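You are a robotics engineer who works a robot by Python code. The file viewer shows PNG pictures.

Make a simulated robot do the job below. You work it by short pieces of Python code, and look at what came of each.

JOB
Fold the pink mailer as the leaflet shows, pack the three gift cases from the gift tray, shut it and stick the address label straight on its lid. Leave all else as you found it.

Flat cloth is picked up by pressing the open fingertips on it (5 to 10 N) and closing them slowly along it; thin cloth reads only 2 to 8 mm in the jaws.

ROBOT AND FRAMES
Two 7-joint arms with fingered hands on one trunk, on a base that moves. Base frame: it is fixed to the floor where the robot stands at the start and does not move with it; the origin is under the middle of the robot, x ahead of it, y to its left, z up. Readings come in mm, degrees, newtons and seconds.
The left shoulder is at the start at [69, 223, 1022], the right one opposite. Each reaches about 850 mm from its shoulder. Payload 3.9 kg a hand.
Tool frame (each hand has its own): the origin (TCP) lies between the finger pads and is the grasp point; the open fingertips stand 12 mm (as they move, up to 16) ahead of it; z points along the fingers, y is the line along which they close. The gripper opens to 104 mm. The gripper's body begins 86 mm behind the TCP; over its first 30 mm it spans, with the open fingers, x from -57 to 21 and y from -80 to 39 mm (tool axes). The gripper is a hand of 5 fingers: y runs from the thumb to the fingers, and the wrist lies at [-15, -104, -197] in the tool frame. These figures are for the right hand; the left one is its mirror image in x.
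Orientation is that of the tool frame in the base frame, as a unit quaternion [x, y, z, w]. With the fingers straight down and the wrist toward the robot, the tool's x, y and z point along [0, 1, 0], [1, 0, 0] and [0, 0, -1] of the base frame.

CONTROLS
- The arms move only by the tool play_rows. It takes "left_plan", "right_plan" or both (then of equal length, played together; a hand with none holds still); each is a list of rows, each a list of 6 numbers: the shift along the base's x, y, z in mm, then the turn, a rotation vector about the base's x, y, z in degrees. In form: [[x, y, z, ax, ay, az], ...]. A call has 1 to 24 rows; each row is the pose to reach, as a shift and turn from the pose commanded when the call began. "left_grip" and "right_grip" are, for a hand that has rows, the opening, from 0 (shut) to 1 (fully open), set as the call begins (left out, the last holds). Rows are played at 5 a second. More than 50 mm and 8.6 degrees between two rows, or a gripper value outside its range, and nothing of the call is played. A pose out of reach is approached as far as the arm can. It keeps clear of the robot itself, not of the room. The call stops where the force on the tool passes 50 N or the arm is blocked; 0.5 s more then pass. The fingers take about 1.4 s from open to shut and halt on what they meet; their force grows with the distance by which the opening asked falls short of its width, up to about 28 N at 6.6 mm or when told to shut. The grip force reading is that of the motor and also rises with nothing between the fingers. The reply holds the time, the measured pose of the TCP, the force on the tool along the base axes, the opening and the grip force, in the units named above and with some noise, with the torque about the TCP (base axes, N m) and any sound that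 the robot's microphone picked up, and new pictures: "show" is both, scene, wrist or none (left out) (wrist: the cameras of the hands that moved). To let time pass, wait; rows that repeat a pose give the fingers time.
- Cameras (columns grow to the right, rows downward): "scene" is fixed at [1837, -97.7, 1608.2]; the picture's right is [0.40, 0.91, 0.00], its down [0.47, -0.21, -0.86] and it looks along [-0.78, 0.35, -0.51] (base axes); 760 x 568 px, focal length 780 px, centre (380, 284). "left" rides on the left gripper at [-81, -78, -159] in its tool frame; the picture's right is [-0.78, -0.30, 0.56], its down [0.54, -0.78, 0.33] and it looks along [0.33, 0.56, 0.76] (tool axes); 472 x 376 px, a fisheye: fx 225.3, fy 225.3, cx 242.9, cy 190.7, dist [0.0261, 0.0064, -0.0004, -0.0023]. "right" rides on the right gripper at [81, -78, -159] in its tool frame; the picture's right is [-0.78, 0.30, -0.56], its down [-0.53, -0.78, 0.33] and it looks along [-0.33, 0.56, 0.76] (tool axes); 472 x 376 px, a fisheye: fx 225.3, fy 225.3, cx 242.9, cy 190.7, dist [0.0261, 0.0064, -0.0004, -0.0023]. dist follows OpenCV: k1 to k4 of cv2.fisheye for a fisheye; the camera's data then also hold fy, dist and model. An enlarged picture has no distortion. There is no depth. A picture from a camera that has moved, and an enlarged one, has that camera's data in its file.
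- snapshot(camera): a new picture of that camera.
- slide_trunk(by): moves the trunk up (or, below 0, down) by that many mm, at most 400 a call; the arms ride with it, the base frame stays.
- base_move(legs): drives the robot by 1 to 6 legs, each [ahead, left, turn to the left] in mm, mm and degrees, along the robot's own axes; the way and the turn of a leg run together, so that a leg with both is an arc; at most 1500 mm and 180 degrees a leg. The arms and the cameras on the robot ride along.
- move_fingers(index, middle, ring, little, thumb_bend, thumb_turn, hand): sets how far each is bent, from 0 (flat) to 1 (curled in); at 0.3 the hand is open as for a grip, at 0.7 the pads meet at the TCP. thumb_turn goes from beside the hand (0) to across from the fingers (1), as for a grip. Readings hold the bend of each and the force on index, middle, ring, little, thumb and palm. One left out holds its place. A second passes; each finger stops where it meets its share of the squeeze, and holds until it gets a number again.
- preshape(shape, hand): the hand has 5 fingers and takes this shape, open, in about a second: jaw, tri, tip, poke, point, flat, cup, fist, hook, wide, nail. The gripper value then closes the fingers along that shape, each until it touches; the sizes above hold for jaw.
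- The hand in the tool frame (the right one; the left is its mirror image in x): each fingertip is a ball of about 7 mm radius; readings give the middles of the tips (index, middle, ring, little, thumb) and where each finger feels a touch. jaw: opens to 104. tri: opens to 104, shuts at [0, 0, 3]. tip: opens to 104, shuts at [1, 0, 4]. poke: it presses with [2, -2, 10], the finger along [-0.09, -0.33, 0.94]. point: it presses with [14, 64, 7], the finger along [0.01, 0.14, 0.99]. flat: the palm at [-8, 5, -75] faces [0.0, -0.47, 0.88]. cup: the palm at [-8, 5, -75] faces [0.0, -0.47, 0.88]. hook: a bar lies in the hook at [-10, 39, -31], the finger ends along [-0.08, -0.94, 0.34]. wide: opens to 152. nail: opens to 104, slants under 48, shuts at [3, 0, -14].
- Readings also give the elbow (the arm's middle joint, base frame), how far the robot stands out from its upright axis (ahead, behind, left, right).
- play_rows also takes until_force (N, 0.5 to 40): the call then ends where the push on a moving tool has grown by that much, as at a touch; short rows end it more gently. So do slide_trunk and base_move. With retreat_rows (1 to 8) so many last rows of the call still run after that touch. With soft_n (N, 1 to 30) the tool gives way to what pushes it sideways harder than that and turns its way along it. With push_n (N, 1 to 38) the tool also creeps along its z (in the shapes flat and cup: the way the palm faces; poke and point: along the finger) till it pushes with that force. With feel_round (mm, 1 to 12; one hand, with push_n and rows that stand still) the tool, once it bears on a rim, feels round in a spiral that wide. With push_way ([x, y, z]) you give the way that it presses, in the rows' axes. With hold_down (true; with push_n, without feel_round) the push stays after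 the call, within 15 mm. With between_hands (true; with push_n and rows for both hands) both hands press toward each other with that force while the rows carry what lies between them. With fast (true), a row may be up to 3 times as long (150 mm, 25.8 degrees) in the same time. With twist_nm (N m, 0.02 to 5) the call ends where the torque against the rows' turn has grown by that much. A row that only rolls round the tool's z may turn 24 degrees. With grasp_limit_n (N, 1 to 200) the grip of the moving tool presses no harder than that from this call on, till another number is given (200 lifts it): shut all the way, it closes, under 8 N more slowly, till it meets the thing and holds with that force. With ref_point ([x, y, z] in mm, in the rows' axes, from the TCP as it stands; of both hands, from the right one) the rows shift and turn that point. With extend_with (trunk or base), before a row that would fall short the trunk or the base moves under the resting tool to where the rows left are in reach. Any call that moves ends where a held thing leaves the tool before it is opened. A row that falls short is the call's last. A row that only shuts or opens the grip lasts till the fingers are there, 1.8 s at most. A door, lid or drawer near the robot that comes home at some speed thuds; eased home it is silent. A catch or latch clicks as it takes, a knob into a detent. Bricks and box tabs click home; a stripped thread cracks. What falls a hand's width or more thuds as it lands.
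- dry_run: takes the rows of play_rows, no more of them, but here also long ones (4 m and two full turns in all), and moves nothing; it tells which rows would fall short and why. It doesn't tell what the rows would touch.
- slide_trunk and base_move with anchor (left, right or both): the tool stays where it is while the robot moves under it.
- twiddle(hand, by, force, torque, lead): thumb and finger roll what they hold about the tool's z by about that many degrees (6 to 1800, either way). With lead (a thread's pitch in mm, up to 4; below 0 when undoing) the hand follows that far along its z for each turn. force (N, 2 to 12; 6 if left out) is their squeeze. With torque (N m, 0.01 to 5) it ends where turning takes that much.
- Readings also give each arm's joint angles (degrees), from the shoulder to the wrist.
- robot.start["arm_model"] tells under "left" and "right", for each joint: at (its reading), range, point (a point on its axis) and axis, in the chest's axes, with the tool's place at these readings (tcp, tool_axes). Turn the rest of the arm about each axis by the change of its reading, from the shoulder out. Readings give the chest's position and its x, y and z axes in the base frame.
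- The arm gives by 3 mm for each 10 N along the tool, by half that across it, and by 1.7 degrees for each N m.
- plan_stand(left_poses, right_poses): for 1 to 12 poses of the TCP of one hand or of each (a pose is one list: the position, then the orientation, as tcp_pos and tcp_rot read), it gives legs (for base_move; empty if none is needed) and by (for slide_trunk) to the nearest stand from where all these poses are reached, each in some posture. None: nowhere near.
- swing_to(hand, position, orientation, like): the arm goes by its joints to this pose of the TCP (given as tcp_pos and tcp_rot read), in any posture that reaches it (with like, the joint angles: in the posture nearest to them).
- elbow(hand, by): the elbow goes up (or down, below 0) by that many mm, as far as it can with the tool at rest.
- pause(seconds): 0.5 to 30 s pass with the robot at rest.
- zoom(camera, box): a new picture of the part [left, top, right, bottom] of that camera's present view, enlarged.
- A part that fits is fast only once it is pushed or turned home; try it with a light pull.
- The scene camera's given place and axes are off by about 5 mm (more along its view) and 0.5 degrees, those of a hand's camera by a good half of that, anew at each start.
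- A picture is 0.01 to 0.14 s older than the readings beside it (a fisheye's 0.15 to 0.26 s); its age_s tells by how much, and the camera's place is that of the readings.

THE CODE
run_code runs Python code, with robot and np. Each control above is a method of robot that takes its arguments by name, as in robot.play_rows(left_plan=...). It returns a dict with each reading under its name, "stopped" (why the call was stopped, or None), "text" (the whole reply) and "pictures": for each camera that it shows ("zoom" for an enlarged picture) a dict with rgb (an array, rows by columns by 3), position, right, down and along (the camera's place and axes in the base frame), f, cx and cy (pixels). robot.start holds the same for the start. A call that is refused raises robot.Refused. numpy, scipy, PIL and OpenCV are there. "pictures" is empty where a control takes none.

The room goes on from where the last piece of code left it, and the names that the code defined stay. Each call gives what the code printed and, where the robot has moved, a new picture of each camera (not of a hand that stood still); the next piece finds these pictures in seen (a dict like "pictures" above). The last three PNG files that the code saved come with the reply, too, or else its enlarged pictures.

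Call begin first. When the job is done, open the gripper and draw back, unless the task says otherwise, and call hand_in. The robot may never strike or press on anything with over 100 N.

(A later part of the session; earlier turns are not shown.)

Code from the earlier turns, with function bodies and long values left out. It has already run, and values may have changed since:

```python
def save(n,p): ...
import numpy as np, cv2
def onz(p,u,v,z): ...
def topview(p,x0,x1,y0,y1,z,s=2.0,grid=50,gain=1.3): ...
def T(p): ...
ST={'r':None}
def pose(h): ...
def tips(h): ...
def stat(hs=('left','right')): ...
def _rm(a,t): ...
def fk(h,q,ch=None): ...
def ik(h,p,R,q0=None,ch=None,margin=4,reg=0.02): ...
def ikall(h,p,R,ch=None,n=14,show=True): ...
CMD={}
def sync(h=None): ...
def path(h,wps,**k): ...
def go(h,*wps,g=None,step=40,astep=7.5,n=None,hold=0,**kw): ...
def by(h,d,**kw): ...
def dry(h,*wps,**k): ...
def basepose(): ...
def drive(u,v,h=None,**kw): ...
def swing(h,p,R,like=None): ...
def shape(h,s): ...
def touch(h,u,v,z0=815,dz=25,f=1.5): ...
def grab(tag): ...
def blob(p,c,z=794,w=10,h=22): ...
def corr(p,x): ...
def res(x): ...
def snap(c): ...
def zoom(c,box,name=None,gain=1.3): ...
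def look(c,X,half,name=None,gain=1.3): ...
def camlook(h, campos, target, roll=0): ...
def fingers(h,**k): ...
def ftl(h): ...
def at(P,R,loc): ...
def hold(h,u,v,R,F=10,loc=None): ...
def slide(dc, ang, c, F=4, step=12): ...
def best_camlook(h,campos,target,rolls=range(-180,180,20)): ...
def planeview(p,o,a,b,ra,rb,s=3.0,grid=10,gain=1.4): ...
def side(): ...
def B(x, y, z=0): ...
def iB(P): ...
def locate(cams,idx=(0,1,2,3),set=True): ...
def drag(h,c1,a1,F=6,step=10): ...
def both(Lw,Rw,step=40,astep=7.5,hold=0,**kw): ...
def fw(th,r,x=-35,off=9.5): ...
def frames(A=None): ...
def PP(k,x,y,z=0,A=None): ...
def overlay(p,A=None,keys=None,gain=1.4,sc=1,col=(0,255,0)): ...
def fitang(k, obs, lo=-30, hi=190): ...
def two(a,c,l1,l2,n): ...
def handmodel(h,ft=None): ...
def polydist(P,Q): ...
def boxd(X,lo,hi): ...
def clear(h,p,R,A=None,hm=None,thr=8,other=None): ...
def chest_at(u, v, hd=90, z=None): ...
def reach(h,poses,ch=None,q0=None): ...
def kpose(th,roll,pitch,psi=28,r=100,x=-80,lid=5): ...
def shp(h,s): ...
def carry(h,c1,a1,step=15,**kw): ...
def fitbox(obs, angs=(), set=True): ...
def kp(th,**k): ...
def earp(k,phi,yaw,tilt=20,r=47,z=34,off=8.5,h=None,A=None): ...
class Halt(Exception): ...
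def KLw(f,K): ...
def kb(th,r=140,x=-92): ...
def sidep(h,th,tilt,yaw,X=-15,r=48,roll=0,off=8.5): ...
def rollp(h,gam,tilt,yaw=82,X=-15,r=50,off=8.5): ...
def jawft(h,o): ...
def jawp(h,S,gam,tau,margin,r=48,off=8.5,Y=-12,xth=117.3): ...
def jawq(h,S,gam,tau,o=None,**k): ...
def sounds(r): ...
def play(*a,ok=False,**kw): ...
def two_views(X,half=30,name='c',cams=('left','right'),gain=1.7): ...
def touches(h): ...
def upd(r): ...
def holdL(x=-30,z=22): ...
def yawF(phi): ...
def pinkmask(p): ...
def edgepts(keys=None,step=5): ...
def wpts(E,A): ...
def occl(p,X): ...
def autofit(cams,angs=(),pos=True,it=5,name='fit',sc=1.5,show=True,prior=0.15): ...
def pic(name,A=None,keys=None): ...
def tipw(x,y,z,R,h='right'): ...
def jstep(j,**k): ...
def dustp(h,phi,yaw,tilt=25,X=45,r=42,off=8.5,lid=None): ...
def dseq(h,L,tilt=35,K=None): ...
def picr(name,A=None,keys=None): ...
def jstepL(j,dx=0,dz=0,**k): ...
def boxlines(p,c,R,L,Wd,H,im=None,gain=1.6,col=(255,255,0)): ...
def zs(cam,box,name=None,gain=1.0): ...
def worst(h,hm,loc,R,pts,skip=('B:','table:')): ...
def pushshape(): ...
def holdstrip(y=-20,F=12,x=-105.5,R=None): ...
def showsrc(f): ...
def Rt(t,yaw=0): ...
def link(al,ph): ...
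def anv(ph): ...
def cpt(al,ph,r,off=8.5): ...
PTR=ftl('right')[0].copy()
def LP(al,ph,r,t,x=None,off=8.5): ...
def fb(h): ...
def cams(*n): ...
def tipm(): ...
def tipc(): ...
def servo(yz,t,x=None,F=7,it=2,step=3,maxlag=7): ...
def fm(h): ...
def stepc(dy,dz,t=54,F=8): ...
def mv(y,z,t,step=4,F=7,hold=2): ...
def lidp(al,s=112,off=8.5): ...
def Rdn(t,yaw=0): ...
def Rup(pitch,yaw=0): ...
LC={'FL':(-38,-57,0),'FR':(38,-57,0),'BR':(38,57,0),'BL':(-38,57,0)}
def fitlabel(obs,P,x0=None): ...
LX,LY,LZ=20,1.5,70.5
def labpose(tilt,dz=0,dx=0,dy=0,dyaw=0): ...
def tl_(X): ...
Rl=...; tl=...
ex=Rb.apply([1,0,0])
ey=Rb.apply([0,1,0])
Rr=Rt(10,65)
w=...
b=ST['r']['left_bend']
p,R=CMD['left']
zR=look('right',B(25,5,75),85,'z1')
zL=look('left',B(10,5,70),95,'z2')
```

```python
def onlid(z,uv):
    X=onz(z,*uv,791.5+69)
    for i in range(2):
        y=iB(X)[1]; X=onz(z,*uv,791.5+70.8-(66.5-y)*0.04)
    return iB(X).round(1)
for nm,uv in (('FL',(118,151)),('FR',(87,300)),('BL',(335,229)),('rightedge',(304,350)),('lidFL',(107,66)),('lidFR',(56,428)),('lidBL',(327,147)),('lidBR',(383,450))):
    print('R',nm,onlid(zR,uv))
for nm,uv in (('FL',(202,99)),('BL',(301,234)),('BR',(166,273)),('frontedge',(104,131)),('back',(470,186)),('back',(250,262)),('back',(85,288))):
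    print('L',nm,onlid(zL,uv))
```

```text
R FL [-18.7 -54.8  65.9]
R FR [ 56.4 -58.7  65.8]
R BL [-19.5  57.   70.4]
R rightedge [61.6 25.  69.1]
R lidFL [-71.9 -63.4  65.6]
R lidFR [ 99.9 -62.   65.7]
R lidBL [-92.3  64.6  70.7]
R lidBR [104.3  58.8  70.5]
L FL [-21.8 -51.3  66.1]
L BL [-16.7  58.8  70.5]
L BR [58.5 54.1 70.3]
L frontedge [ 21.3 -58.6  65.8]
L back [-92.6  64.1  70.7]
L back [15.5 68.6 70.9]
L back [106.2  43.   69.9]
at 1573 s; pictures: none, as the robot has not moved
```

```python
go('right',CMD['right'],hold=4,push_n=1.5,push_way=[0,0,-1],hold_down=True,quiet=True)
p,R=CMD['right']
go('right',(p+[0,0,10],R),step=2,quiet=True)
go('right',(p+[0,0,50],R),step=10,quiet=True); sync('right')
p,R=CMD['left']
go('left',(p-25*ey-30*ex+[0,0,45],R),(p-15*ey-170*ex+[0,0,110],R),step=15,until_force=6)
sync('left')
w=at(B(-40,120,190),Rt(0,45),PTR)
dry('right',w)
go('right',w,step=20,until_force=6)
robot.pause(seconds=0.6)
zR=look('right',B(0,0,70),115,'z1')
zL=look('left',B(0,0,70),115,'z2')
save('z3',topview(zR,170,440,10,240,791.5+69,s=3.0,grid=1000)) if False else None
```

```text
L p [ 208.4  -13.  1000.4] z [-0.26, 0.89, -0.37] y [0.23, -0.32, -0.92] F [0.1 0.2 0. ] open 16.3 ff [0.1, 0.1, 0.0, 0.0, 0.1, 0.0] q [101, 49, -92, 144, 65, -94, -65]
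   left hand out of reach, approached as far as the arm can: row 15 (row 15: joint 4 at its end (1 is at the shoulder); short by 16.0 mm and 0.0 degrees) | left joints allow a turn about the tool's z of: [130.0, 0.0]
Traceback (most recent call last):
  File "code263", line 6, in <module>
    go('left',(p-25*ey-30*ex+[0,0,45],R),(p-15*ey-170*ex+[0,0,110],R),step=15,until_force=6)
    ~~^^^^^^^^^^^^^^^^^^^^^^^^^^^^^^^^^^^^^^^^^^^^^^^^^^^^^^^^^^^^^^^^^^^^^^^^^^^^^^^^^^^^^^
  File "code95", line 3, in play
    if not ok and ((r['stopped'] and not any(k in kw for k in('until_force','twist_nm'))) or 'short by' in r['text']): raise Halt(r['stopped'] or 'short')
                                                                                                                       ^^^^^^^^^^^^^^^^^^^^^^^^^^^^^^^^^^^
Halt: short
at 1586 s; pictures: scene, right, left
```

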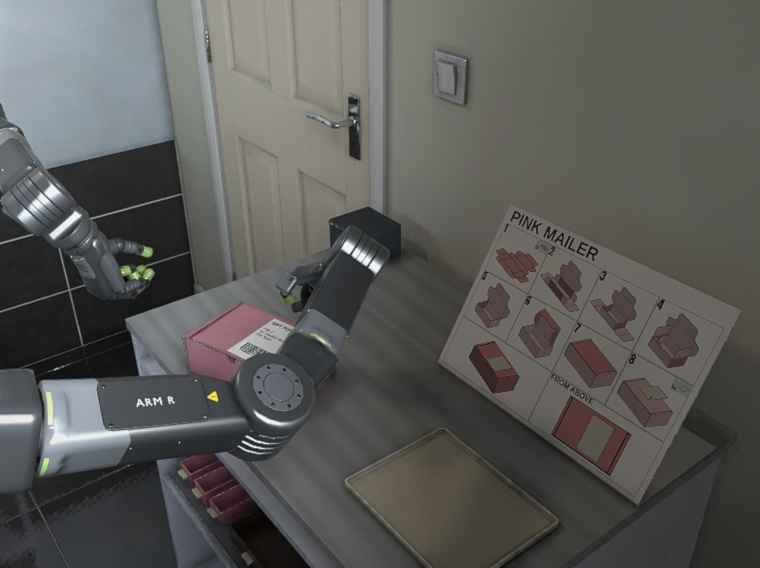

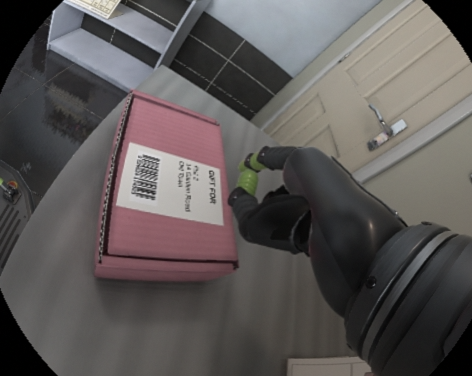

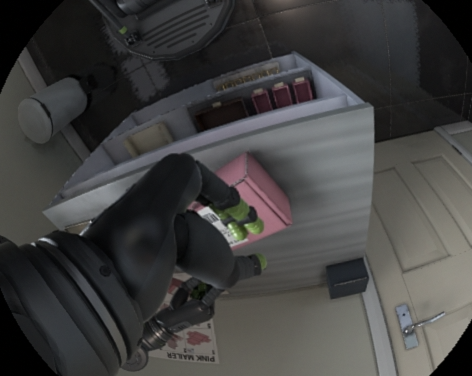

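```python
sync()
w=at(B(-50,110,170),Rt(0,45),PTR)
dry('right',w)
go('right',w,step=20,until_force=6)
robot.pause(seconds=0.6)
zR=look('right',B(0,0,70),125,'z1')
im=planeview(zR,B(0,0,69),ex,ey,(-125,125),(-85,85),s=4.0,grid=1000)
print(type(im))
from PIL import Image
(im if hasattr(im,'save') else Image.fromarray(im)).save('z2.png')
```

```text
every row is in reach
R p [280.9 199.1 961.6] z [0.0, 0.0, -1.0] y [-0.89, 0.45, -0.0] F [-0.9  0.5 -0.5] open 0.0 ff [0.0, 0.0, 0.0, 0.0, 0.0, 0.1] q [87, -3, -72, 48, 83, -63, -17]
   right joints allow a turn about the tool's z of: [90.0, -20.0]
<class 'numpy.ndarray'>
at 1592 s; pictures: scene, right, z1.png, z2.png
```

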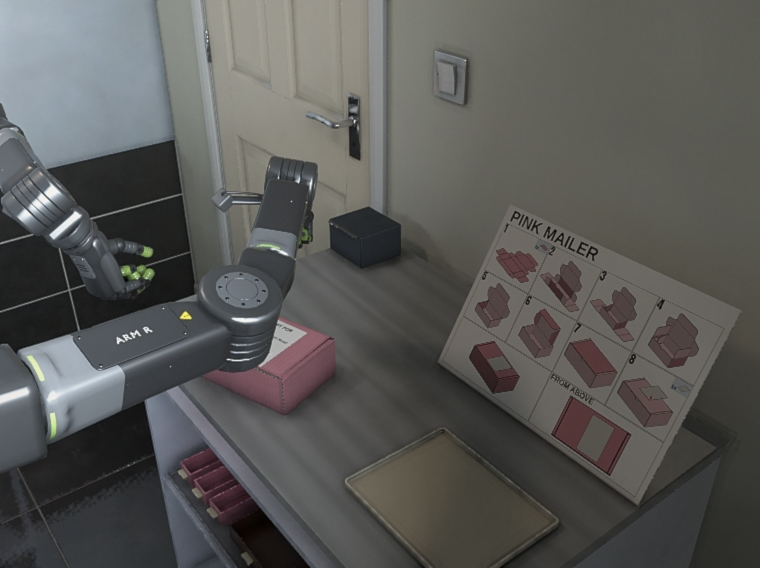

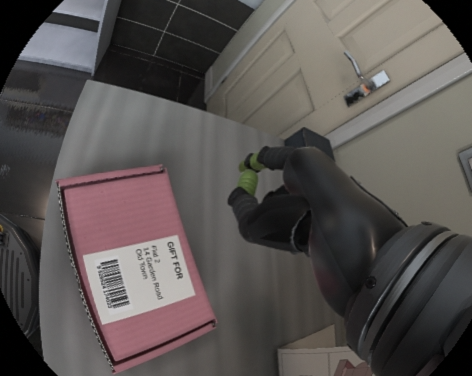

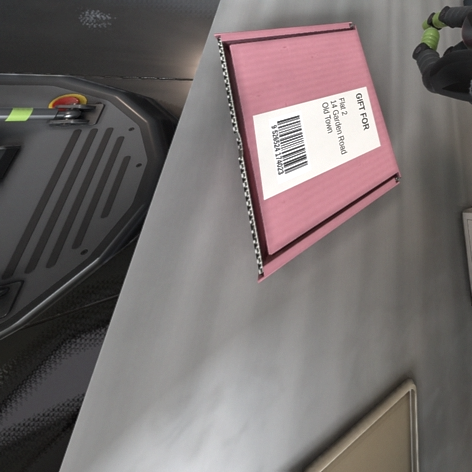

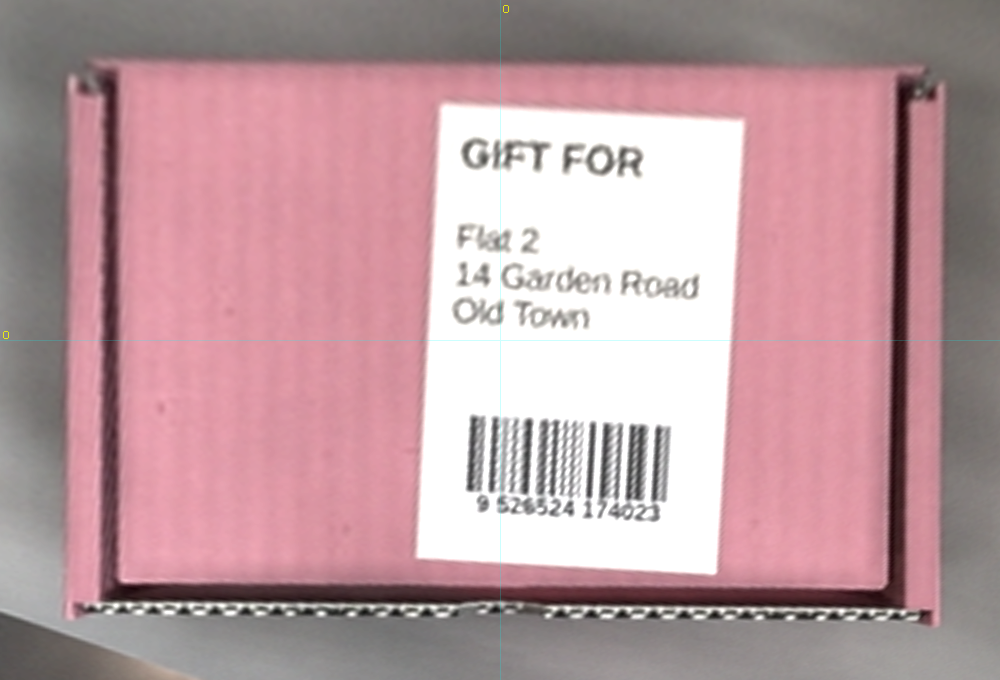

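```python
def rect(name,z=None,zz=68,half=80,C=(20,-10)):
    z=z or look('right',B(C[0],C[1],70),half,'zz')
    im=planeview(z,B(0,0,zz),ex,ey,(-70,115),(-80,80),s=4.5,grid=1000,gain=1.0)
    Image.fromarray(im).save(name+'.png'); return im
Rn=Rt(0,45)
go('right',at(B(-31,-45,120),Rn,PTR),step=20,until_force=6,quiet=True)
go('right',at(B(-31,-45,76),Rn,PTR),step=4,until_force=3.5,hold=3,quiet=True)
print(iB(tips('right')[0]),fm('right'))
go('right',CMD['right'],hold=10,push_n=1.5,push_way=[0,0,-1],quiet=True)
print(iB(tips('right')[0]),tipc(),fm('right'),ST['r']['right_finger forces'])
a=rect('z1')
look('right',B(-20,-45,68),30,'z2')
```

```text
[-31.9 -44.7  77.1] [ 0.1  0.  -0.2]
[-33.5 -43.6  72.6] [-33.4 -43.8  71.8] [-0.  -0.1  0.5] [0.9, 0.1, 0.1, 0.0, 0.1, 0.1]
at 1604 s; pictures: scene, right, zz.png, z1.png, z2.png
```

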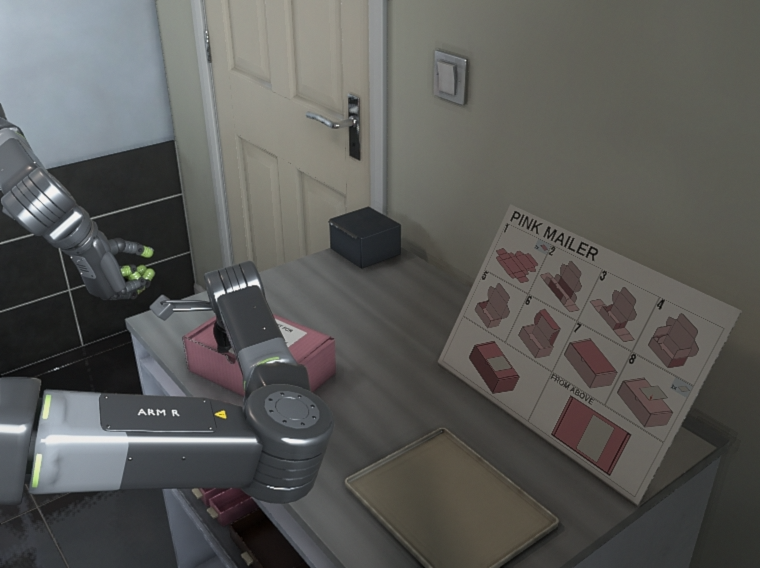

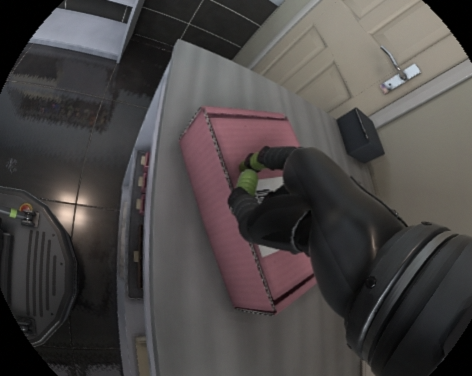

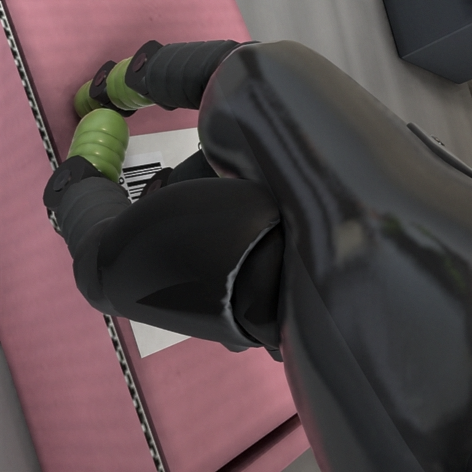

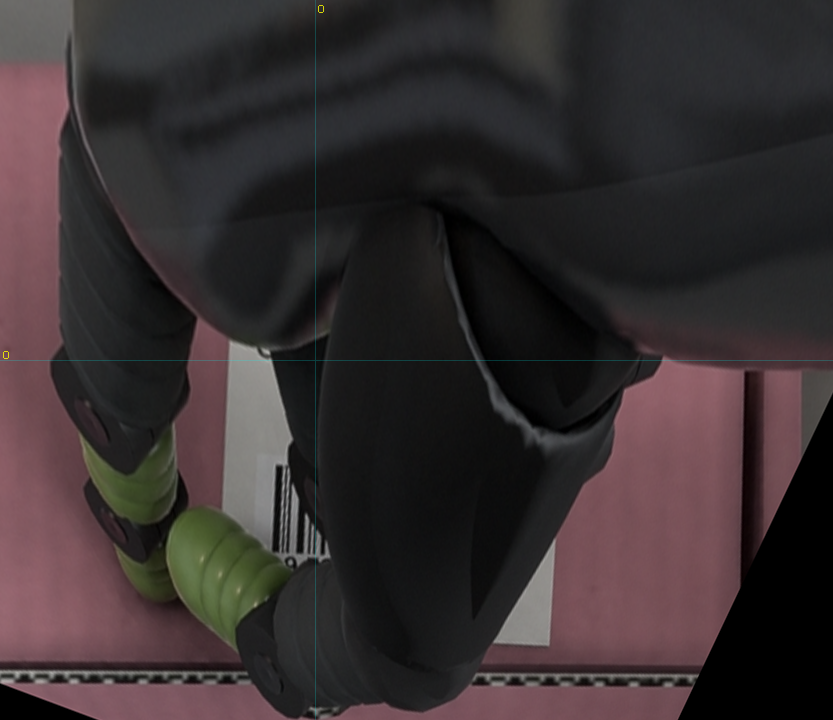

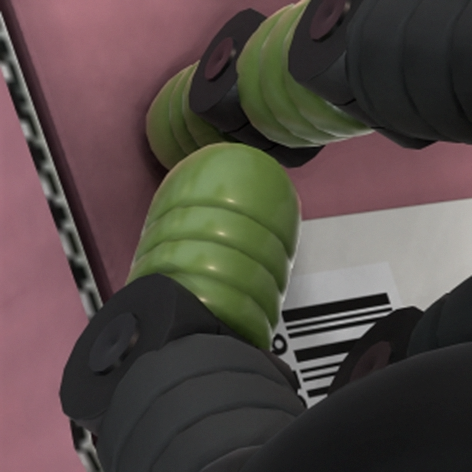

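```python
c=tipc()
ims=[]
for x in (-27,-23,-20):
    go('right',at(B(x,c[1],c[2]),Rn,PTR),step=1.2,until_force=3.5,hold=3,quiet=True)
    print(x,tipm().round(1),fm('right').round(1),ST['r']['right_finger forces'][0],ST['r']['right_touch'][0])
    ims.append(rect('zt')[330:720])
Image.fromarray(np.vstack([a[330:720]]+ims)).save('z1.png')
```

```text
-27 [-26.8 -44.4  73.7] [-0.5  0.3  0.8] 1.1 [14.6, 62.7, 6.3]
-23 [-23.3 -45.4  72.3] [-0.8 -0.3  1. ] 1.0 [14.0, 61.9, 5.6]
-20 [-17.6 -46.   73.1] [-0.3 -0.1  1.2] 0.8 [13.1, 62.5, 6.6]
at 1609 s; pictures: scene, right, zz.png, zt.png, z1.png
```

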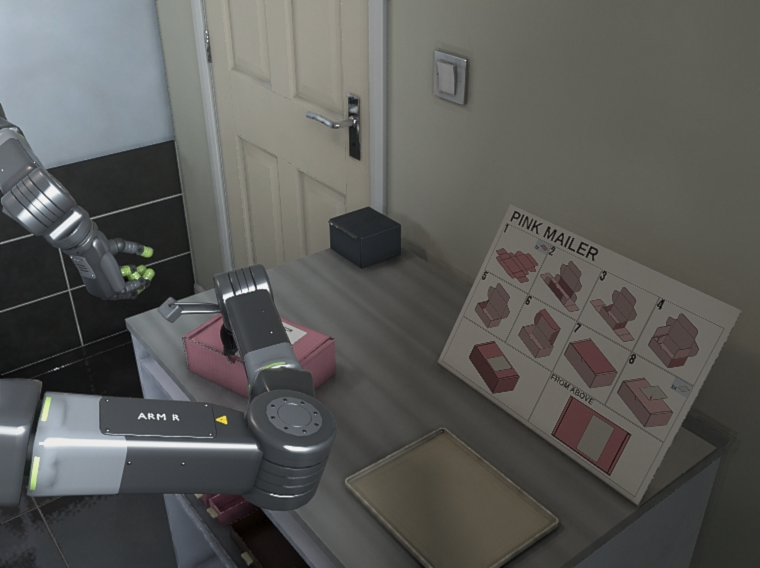

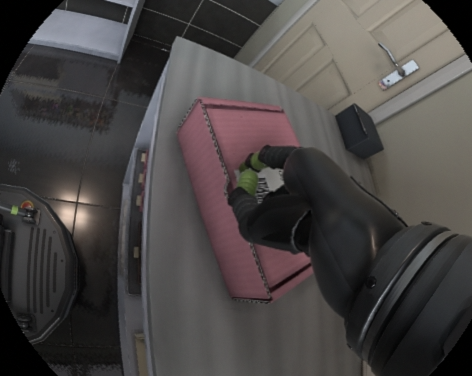

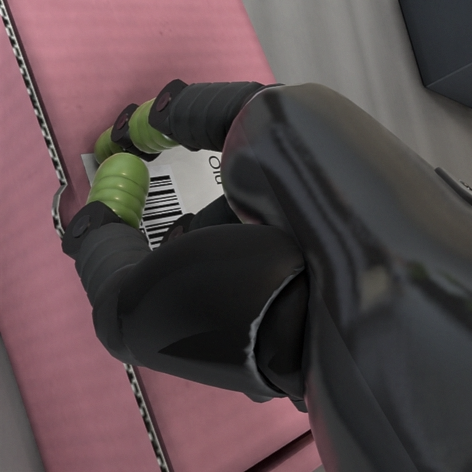

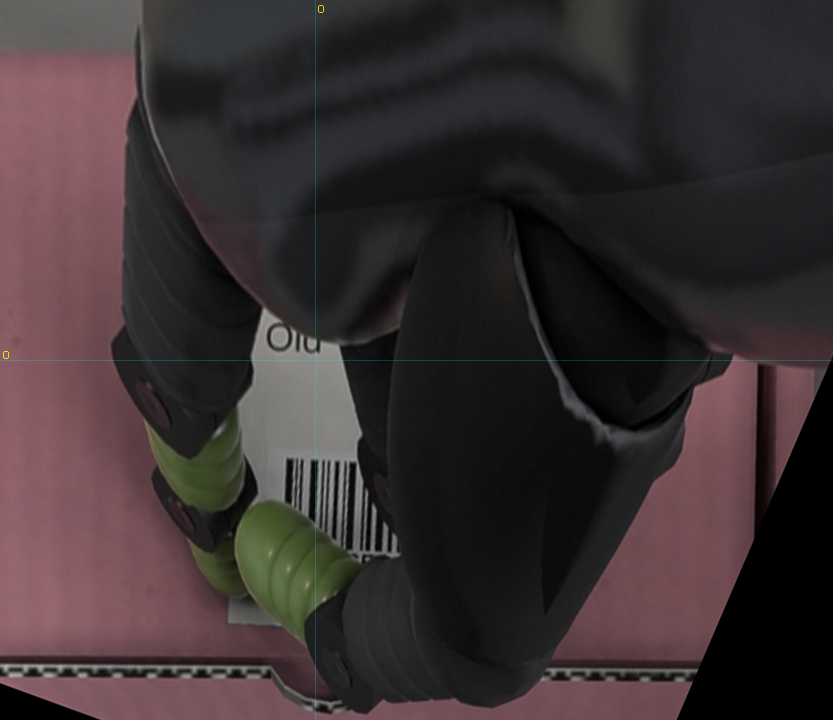

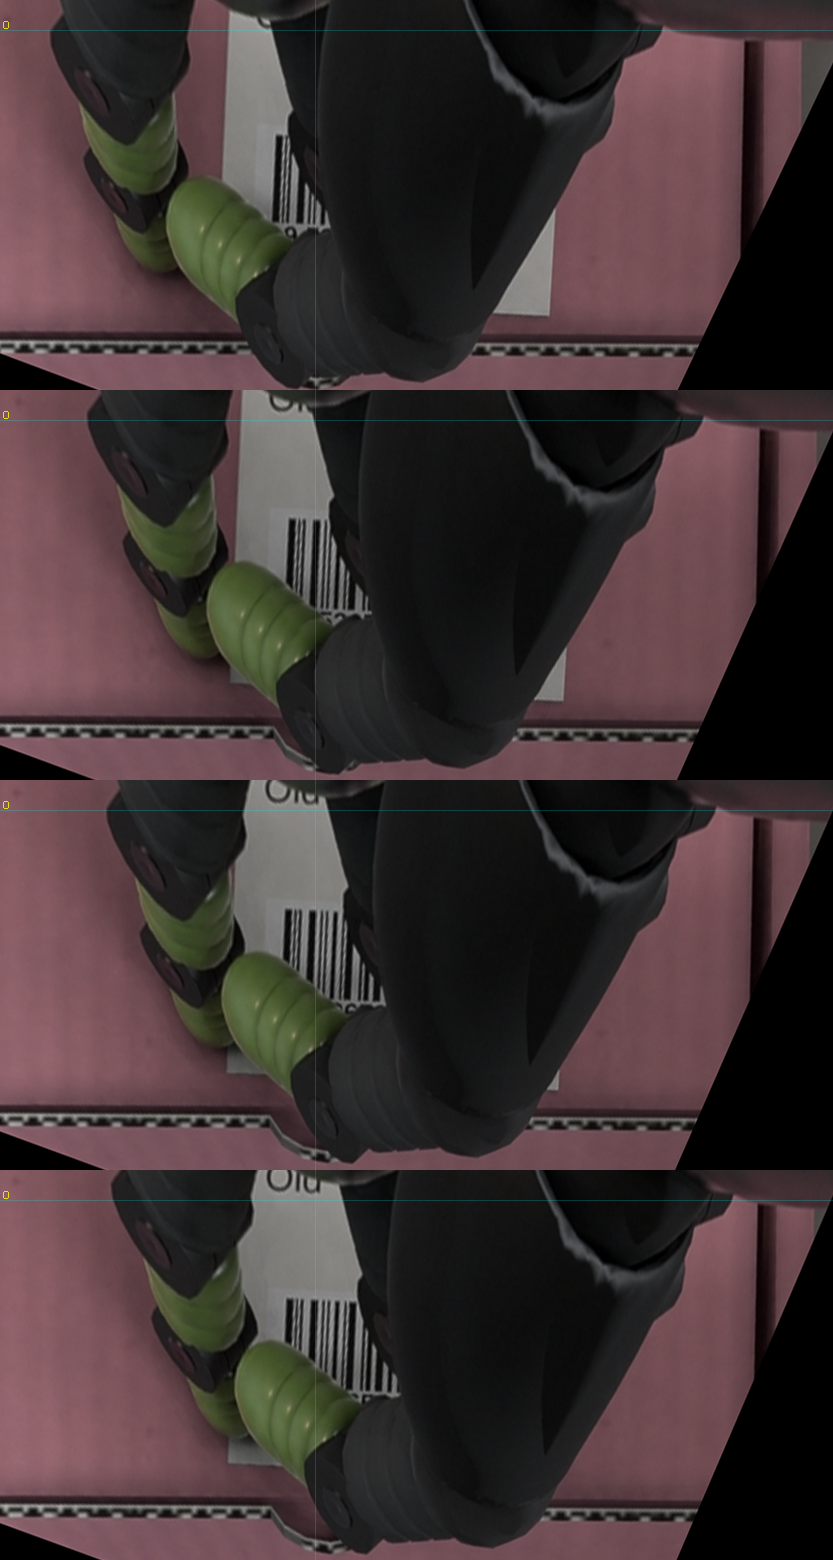

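```python
def lidz(y): return 70.8-(66.5-y)*0.035
def press(x,y,F):
    z=lidz(y)+7
    go('right',at(B(x,y,z+12),Rn,PTR),step=12,until_force=5,quiet=True)
    go('right',at(B(x,y,z+1),Rn,PTR),step=3,until_force=3.5,quiet=True)
    up=CMD['right']
    go('right',CMD['right'],hold=12,push_n=F,push_way=[0,0,-1],quiet=True)
    print((x,y),tipm().round(1),fb('right'),ST['r']['right_finger forces'][0])
    go('right',up,step=1.5,quiet=True)
    go('right',at(B(x,y,z+12),Rn,PTR),step=4,quiet=True)
p,R=CMD['right']; go('right',(p+[0,0,12],R),step=3,quiet=True)
for x,y,F in ((21,0,12),(-4,45,9),(50,43,9),(45,-45,9),(-8,-43,9)):
    press(x,y,F)
go('right',at(B(-10,-20,130),Rn,PTR),at(B(-50,110,170),Rn,PTR),step=20,until_force=6)
robot.pause(seconds=1)
zR=look('right',B(10,0,70),85,'z1')
Image.fromarray(planeview(zR,B(0,0,69),ex,ey,(-125,125),(-85,85),s=4.0,grid=1000,gain=1.0)).save('z2.png')
```

```text
(21, 0) [19.5 -1.  73.8] [ 2.1 -2.1 11.2] 11.8
STOPPED: stopped in row 4 (right hand): the force on the tool changed by as much as was asked; the commanded pose now lies on the row's line, as far along as the tool got
R p [347.5 152.9 868.8] z [0.02, -0.01, -1.0] y [-0.89, 0.45, -0.03] F [ 0.1 -0.2  1.7] open 95.7 ff [1.4, 0.0, 0.0, 0.0, 0.0, 0.1] q [76, 13, -76, 71, 76, -58, -9]
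   right joints allow a turn about the tool's z of: [130.0, -50.0] | stopped in row 4 (right hand): the force on the tool changed by as much as was asked; the commanded pose now lies on the row's line, as far along as the tool got
(-4, 45) [-3.3 44.  74.9] [ 2.2 -2.3  8.2] 8.8
STOPPED: stopped in row 4 (right hand): the force on the tool changed by as much as was asked; the commanded pose now lies on the row's line, as far along as the tool got
R p [399.8 169.  868.4] z [0.02, -0.0, -1.0] y [-0.9, 0.44, -0.02] F [ 0.9 -0.6  2.3] open 95.8 ff [1.8, 0.0, 0.0, 0.0, 0.0, 0.0] q [75, 19, -73, 72, 80, -59, -16]
   right joints allow a turn about the tool's z of: [150.0, -50.0] | stopped in row 4 (right hand): the force on the tool changed by as much as was asked; the commanded pose now lies on the row's line, as far along as the tool got
(50, 43) [50.2 43.5 74.6] [ 0.1 -1.4  9.3] 9.1
STOPPED: stopped in row 4 (right hand): the force on the tool changed by as much as was asked; the commanded pose now lies on the row's line, as far along as the tool got
R p [423.7  83.4 865.3] z [0.02, -0.01, -1.0] y [-0.89, 0.45, -0.03] F [0.2 0.5 1.9] open 0.0 ff [1.3, 0.0, 0.0, 0.0, 0.0, 0.0] q [72, 31, -75, 97, 72, -60, 0]
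   right joints allow a turn about the tool's z of: [170.0, -150.0] | stopped in row 4 (right hand): the force on the tool changed by as much as was asked; the commanded pose now lies on the row's line, as far along as the tool got
(45, -45) [ 46.  -46.5  71.1] [ 3.2 -1.7  8.9] 8.8
STOPPED: stopped in row 4 (right hand): the force on the tool changed by as much as was asked; the commanded pose now lies on the row's line, as far along as the tool got
R p [373.2  69.1 865.6] z [0.02, -0.01, -1.0] y [-0.9, 0.44, -0.02] F [1.  0.3 1.9] open 0.0 ff [1.2, 0.1, 0.0, 0.0, 0.1, 0.1] q [71, 24, -76, 96, 67, -61, 6]
   right joints allow a turn about the tool's z of: [180.0, -150.0] | stopped in row 4 (right hand): the force on the tool changed by as much as was asked; the commanded pose now lies on the row's line, as far along as the tool got
(-8, -43) [ -9.  -42.8  72.8] [ 3.5 -2.1  9.3] 9.6
R p [284.8 201.2 954.9] z [0.02, -0.01, -1.0] y [-0.89, 0.45, -0.02] F [-0.8 -0.8 -0.7] open 0.0 ff [0.1, 0.0, 0.0, 0.0, 0.0, 0.0] q [87, -4, -72, 46, 83, -64, -18]
   right joints allow a turn about the tool's z of: [90.0, -20.0]
at 1667 s; pictures: scene, right, z1.png, z2.png
```

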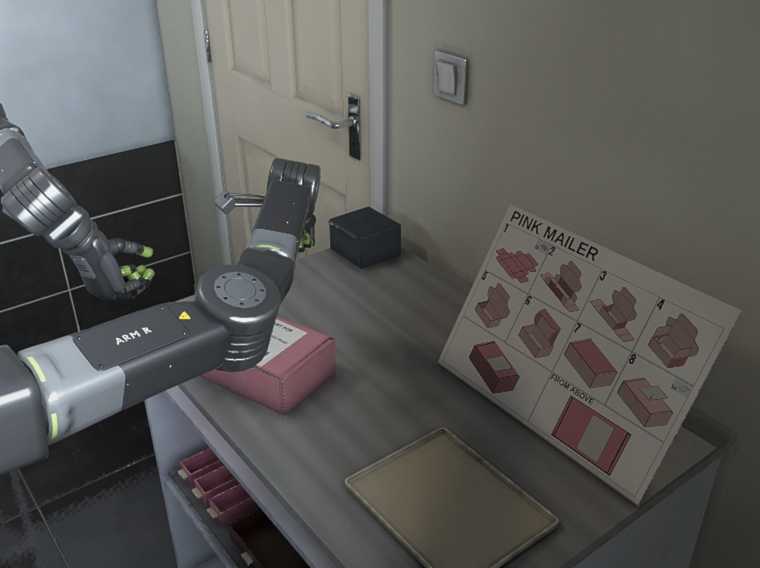

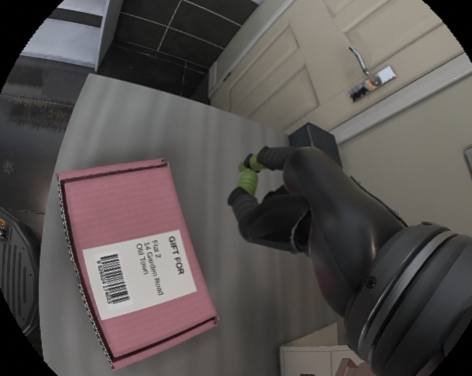

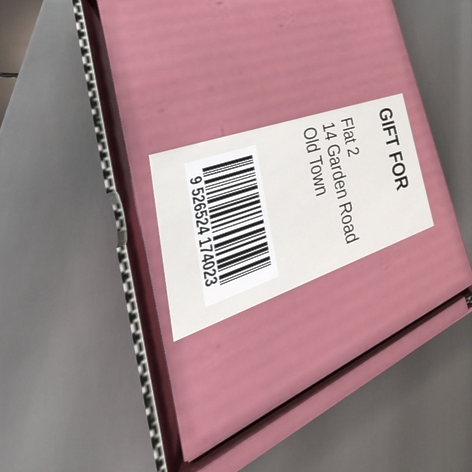

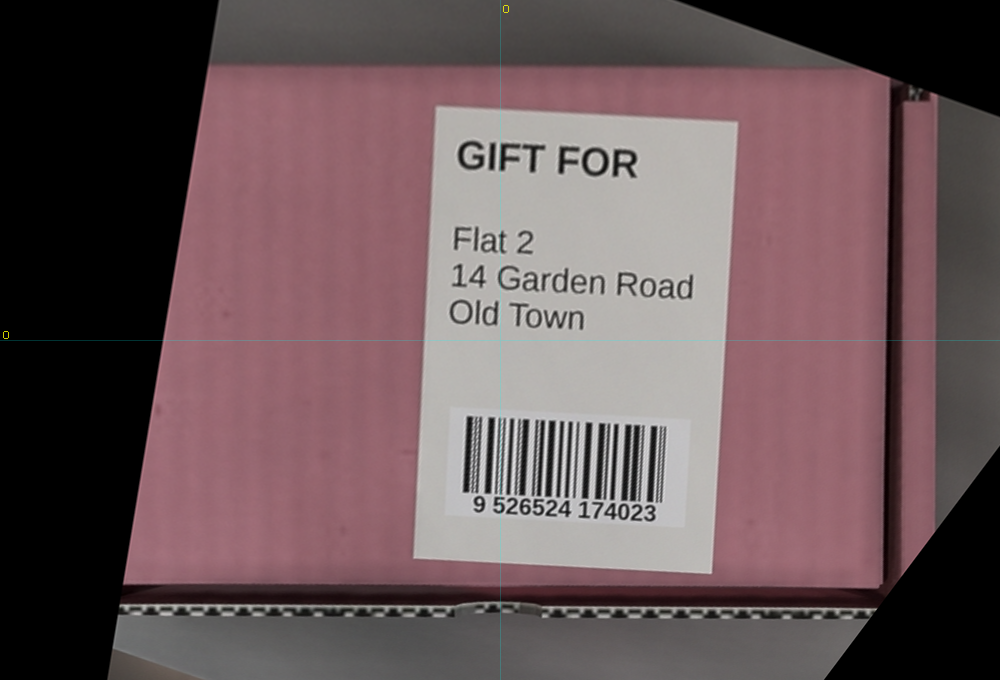

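```python
sync()
wR=[at(B(110,80,220),Rt(10,25),PTR),(np.array([600,80,1000.]),Rt(28,0)),(np.array([730,60,960.]),Rt(40,-12))]
dry('right',*wR)
go('right',*wR,step=25,until_force=6,ok=True)
p,R=CMD['left']
wL=(np.array([60,70,1040.]),Rup(10,10))
dry('left',wL)
go('left',wL,step=20,until_force=6,ok=True)
shape('right','jaw'); shape('left','jaw')
sync()
go('right',CMD['right'],g=1.0,hold=6,grasp_limit_n=200,quiet=True)
go('left',CMD['left'],g=1.0,hold=6,grasp_limit_n=200,quiet=True)
zoom('scene',[170,285,350,420],'z0')
upd(robot.pause(seconds=25))
stat()
zoom('scene',[170,285,350,420],'z1')
zoom('scene',[110,190,750,568],'z2')
```

```text
every row is in reach
R p [728.2  58.8 959.7] z [-0.07, 0.64, -0.76] y [-0.08, 0.76, 0.65] F [-0.4 -0.2  1. ] open 0.0 ff [0.1, 0.0, 0.0, 0.1, 0.0, 0.0] q [44, 91, -65, 134, -18, -38, 103]
   right joints allow a turn about the tool's z of: [110.0, -60.0]
every row is in reach
L p [  59.5   67.6 1040.7] z [-0.17, 0.97, -0.18] y [0.03, -0.17, -0.98] F [ 0.2  0.5 -0.9] open 16.3 ff [0.0, 0.1, 0.1, 0.0, 0.0, 0.1] q [102, 78, -92, 134, 56, -76, -110]
   left joints allow a turn about the tool's z of: [90.0, -80.0]
L p [  58.9   69.  1040.4] z [-0.17, 0.97, -0.18] y [0.03, -0.17, -0.98] F [-0.5 -0.8 -0.2] open 102.7 ff [0.0, 0.1, 0.0, 0.1, 0.1, 0.0] q [102, 78, -92, 133, 56, -76, -111]
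R p [728.5  59.  959.7] z [-0.07, 0.64, -0.76] y [-0.08, 0.76, 0.64] F [-0.1  0.   0.6] open 98.3 ff [0.1, 0.1, 0.0, 0.0, 0.1, 0.1] q [44, 91, -65, 133, -19, -38, 103]
at 1727 s; pictures: scene, right, left, z0.png, z1.png, z2.png
```

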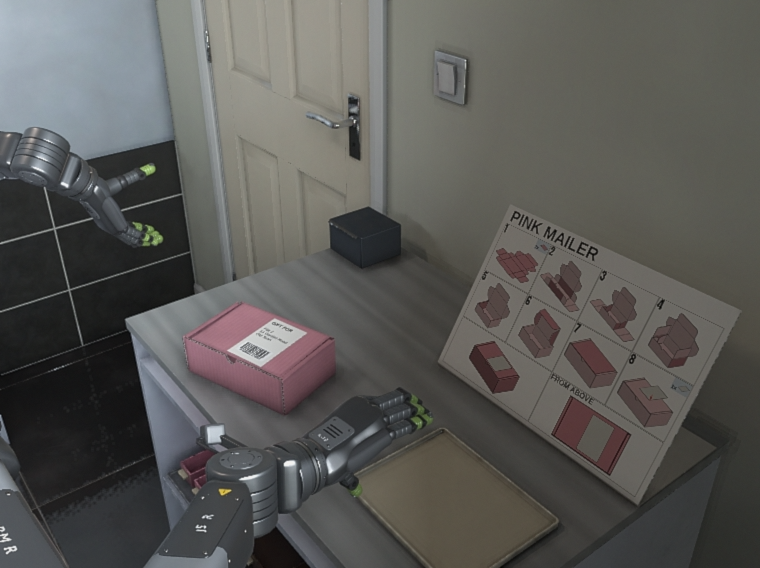

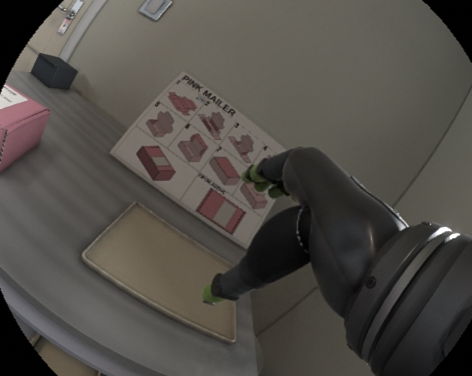

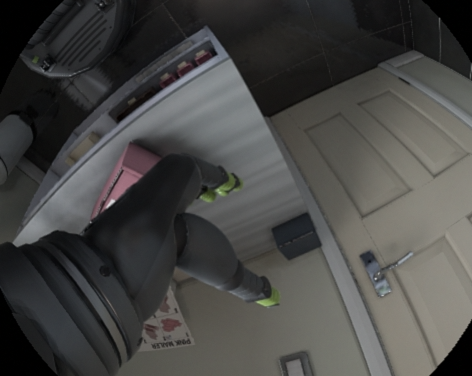

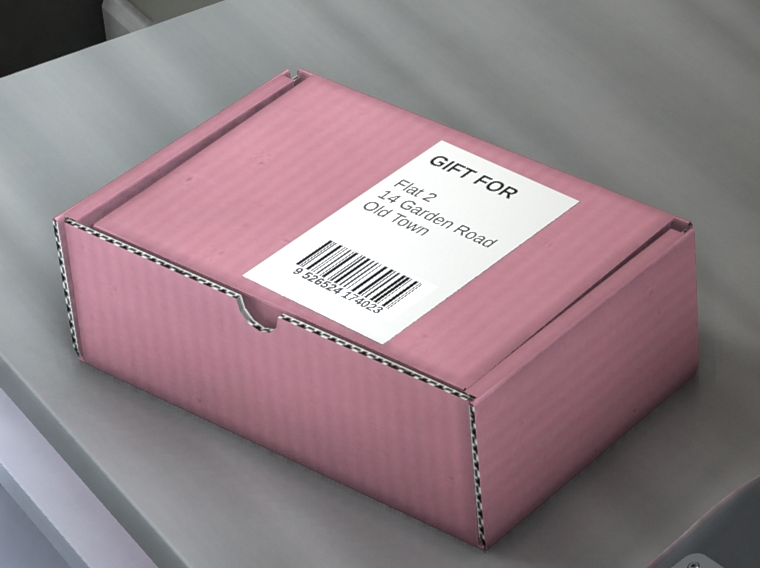

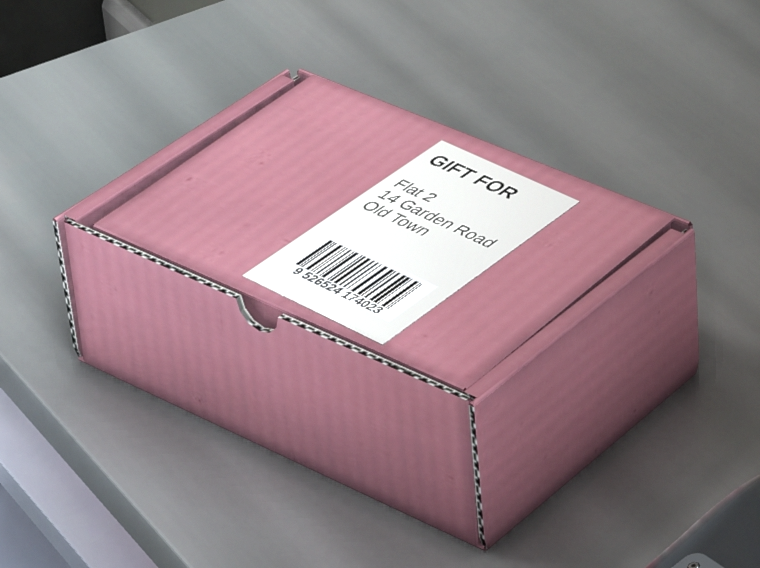

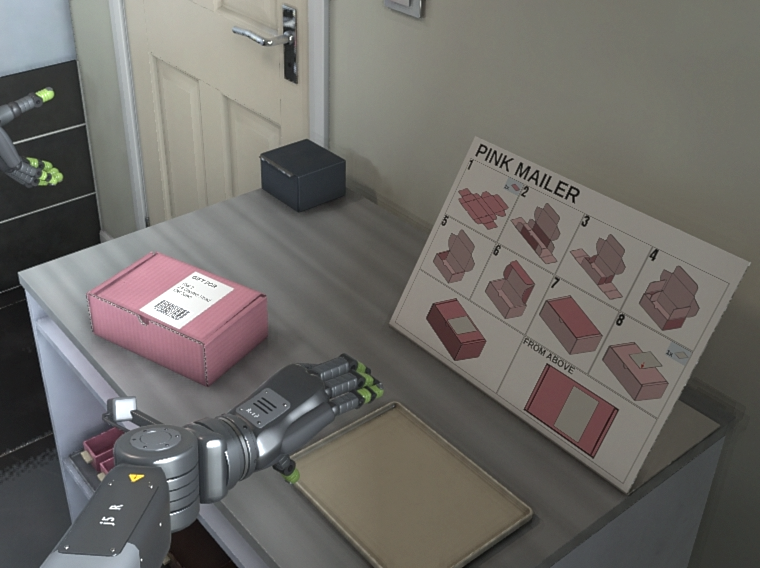

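```python
s0=robot.start['pictures']['scene']['rgb']; s1=snap('scene')['rgb']
Image.fromarray(np.hstack([s0,s1]).astype(np.uint8)).save('z1.png')
```

```text
at 1727 s; pictures: z1.png
```

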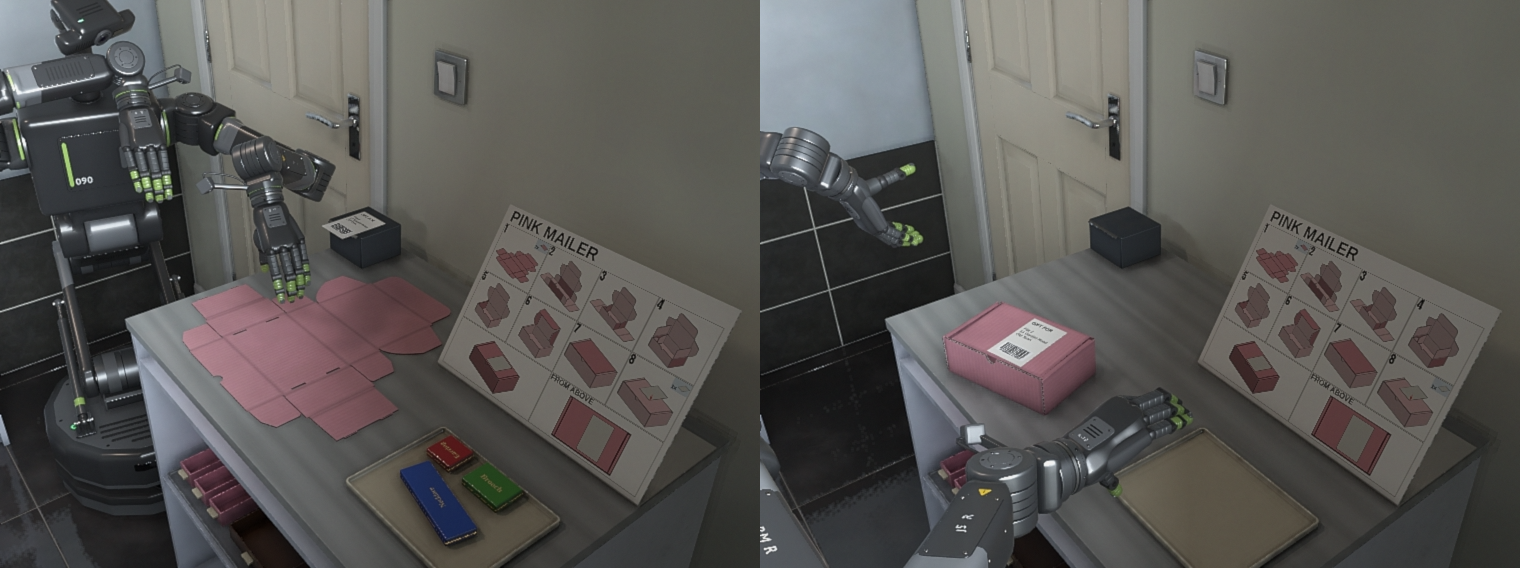

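Request:
hand_in()

```text
Handed in.
```

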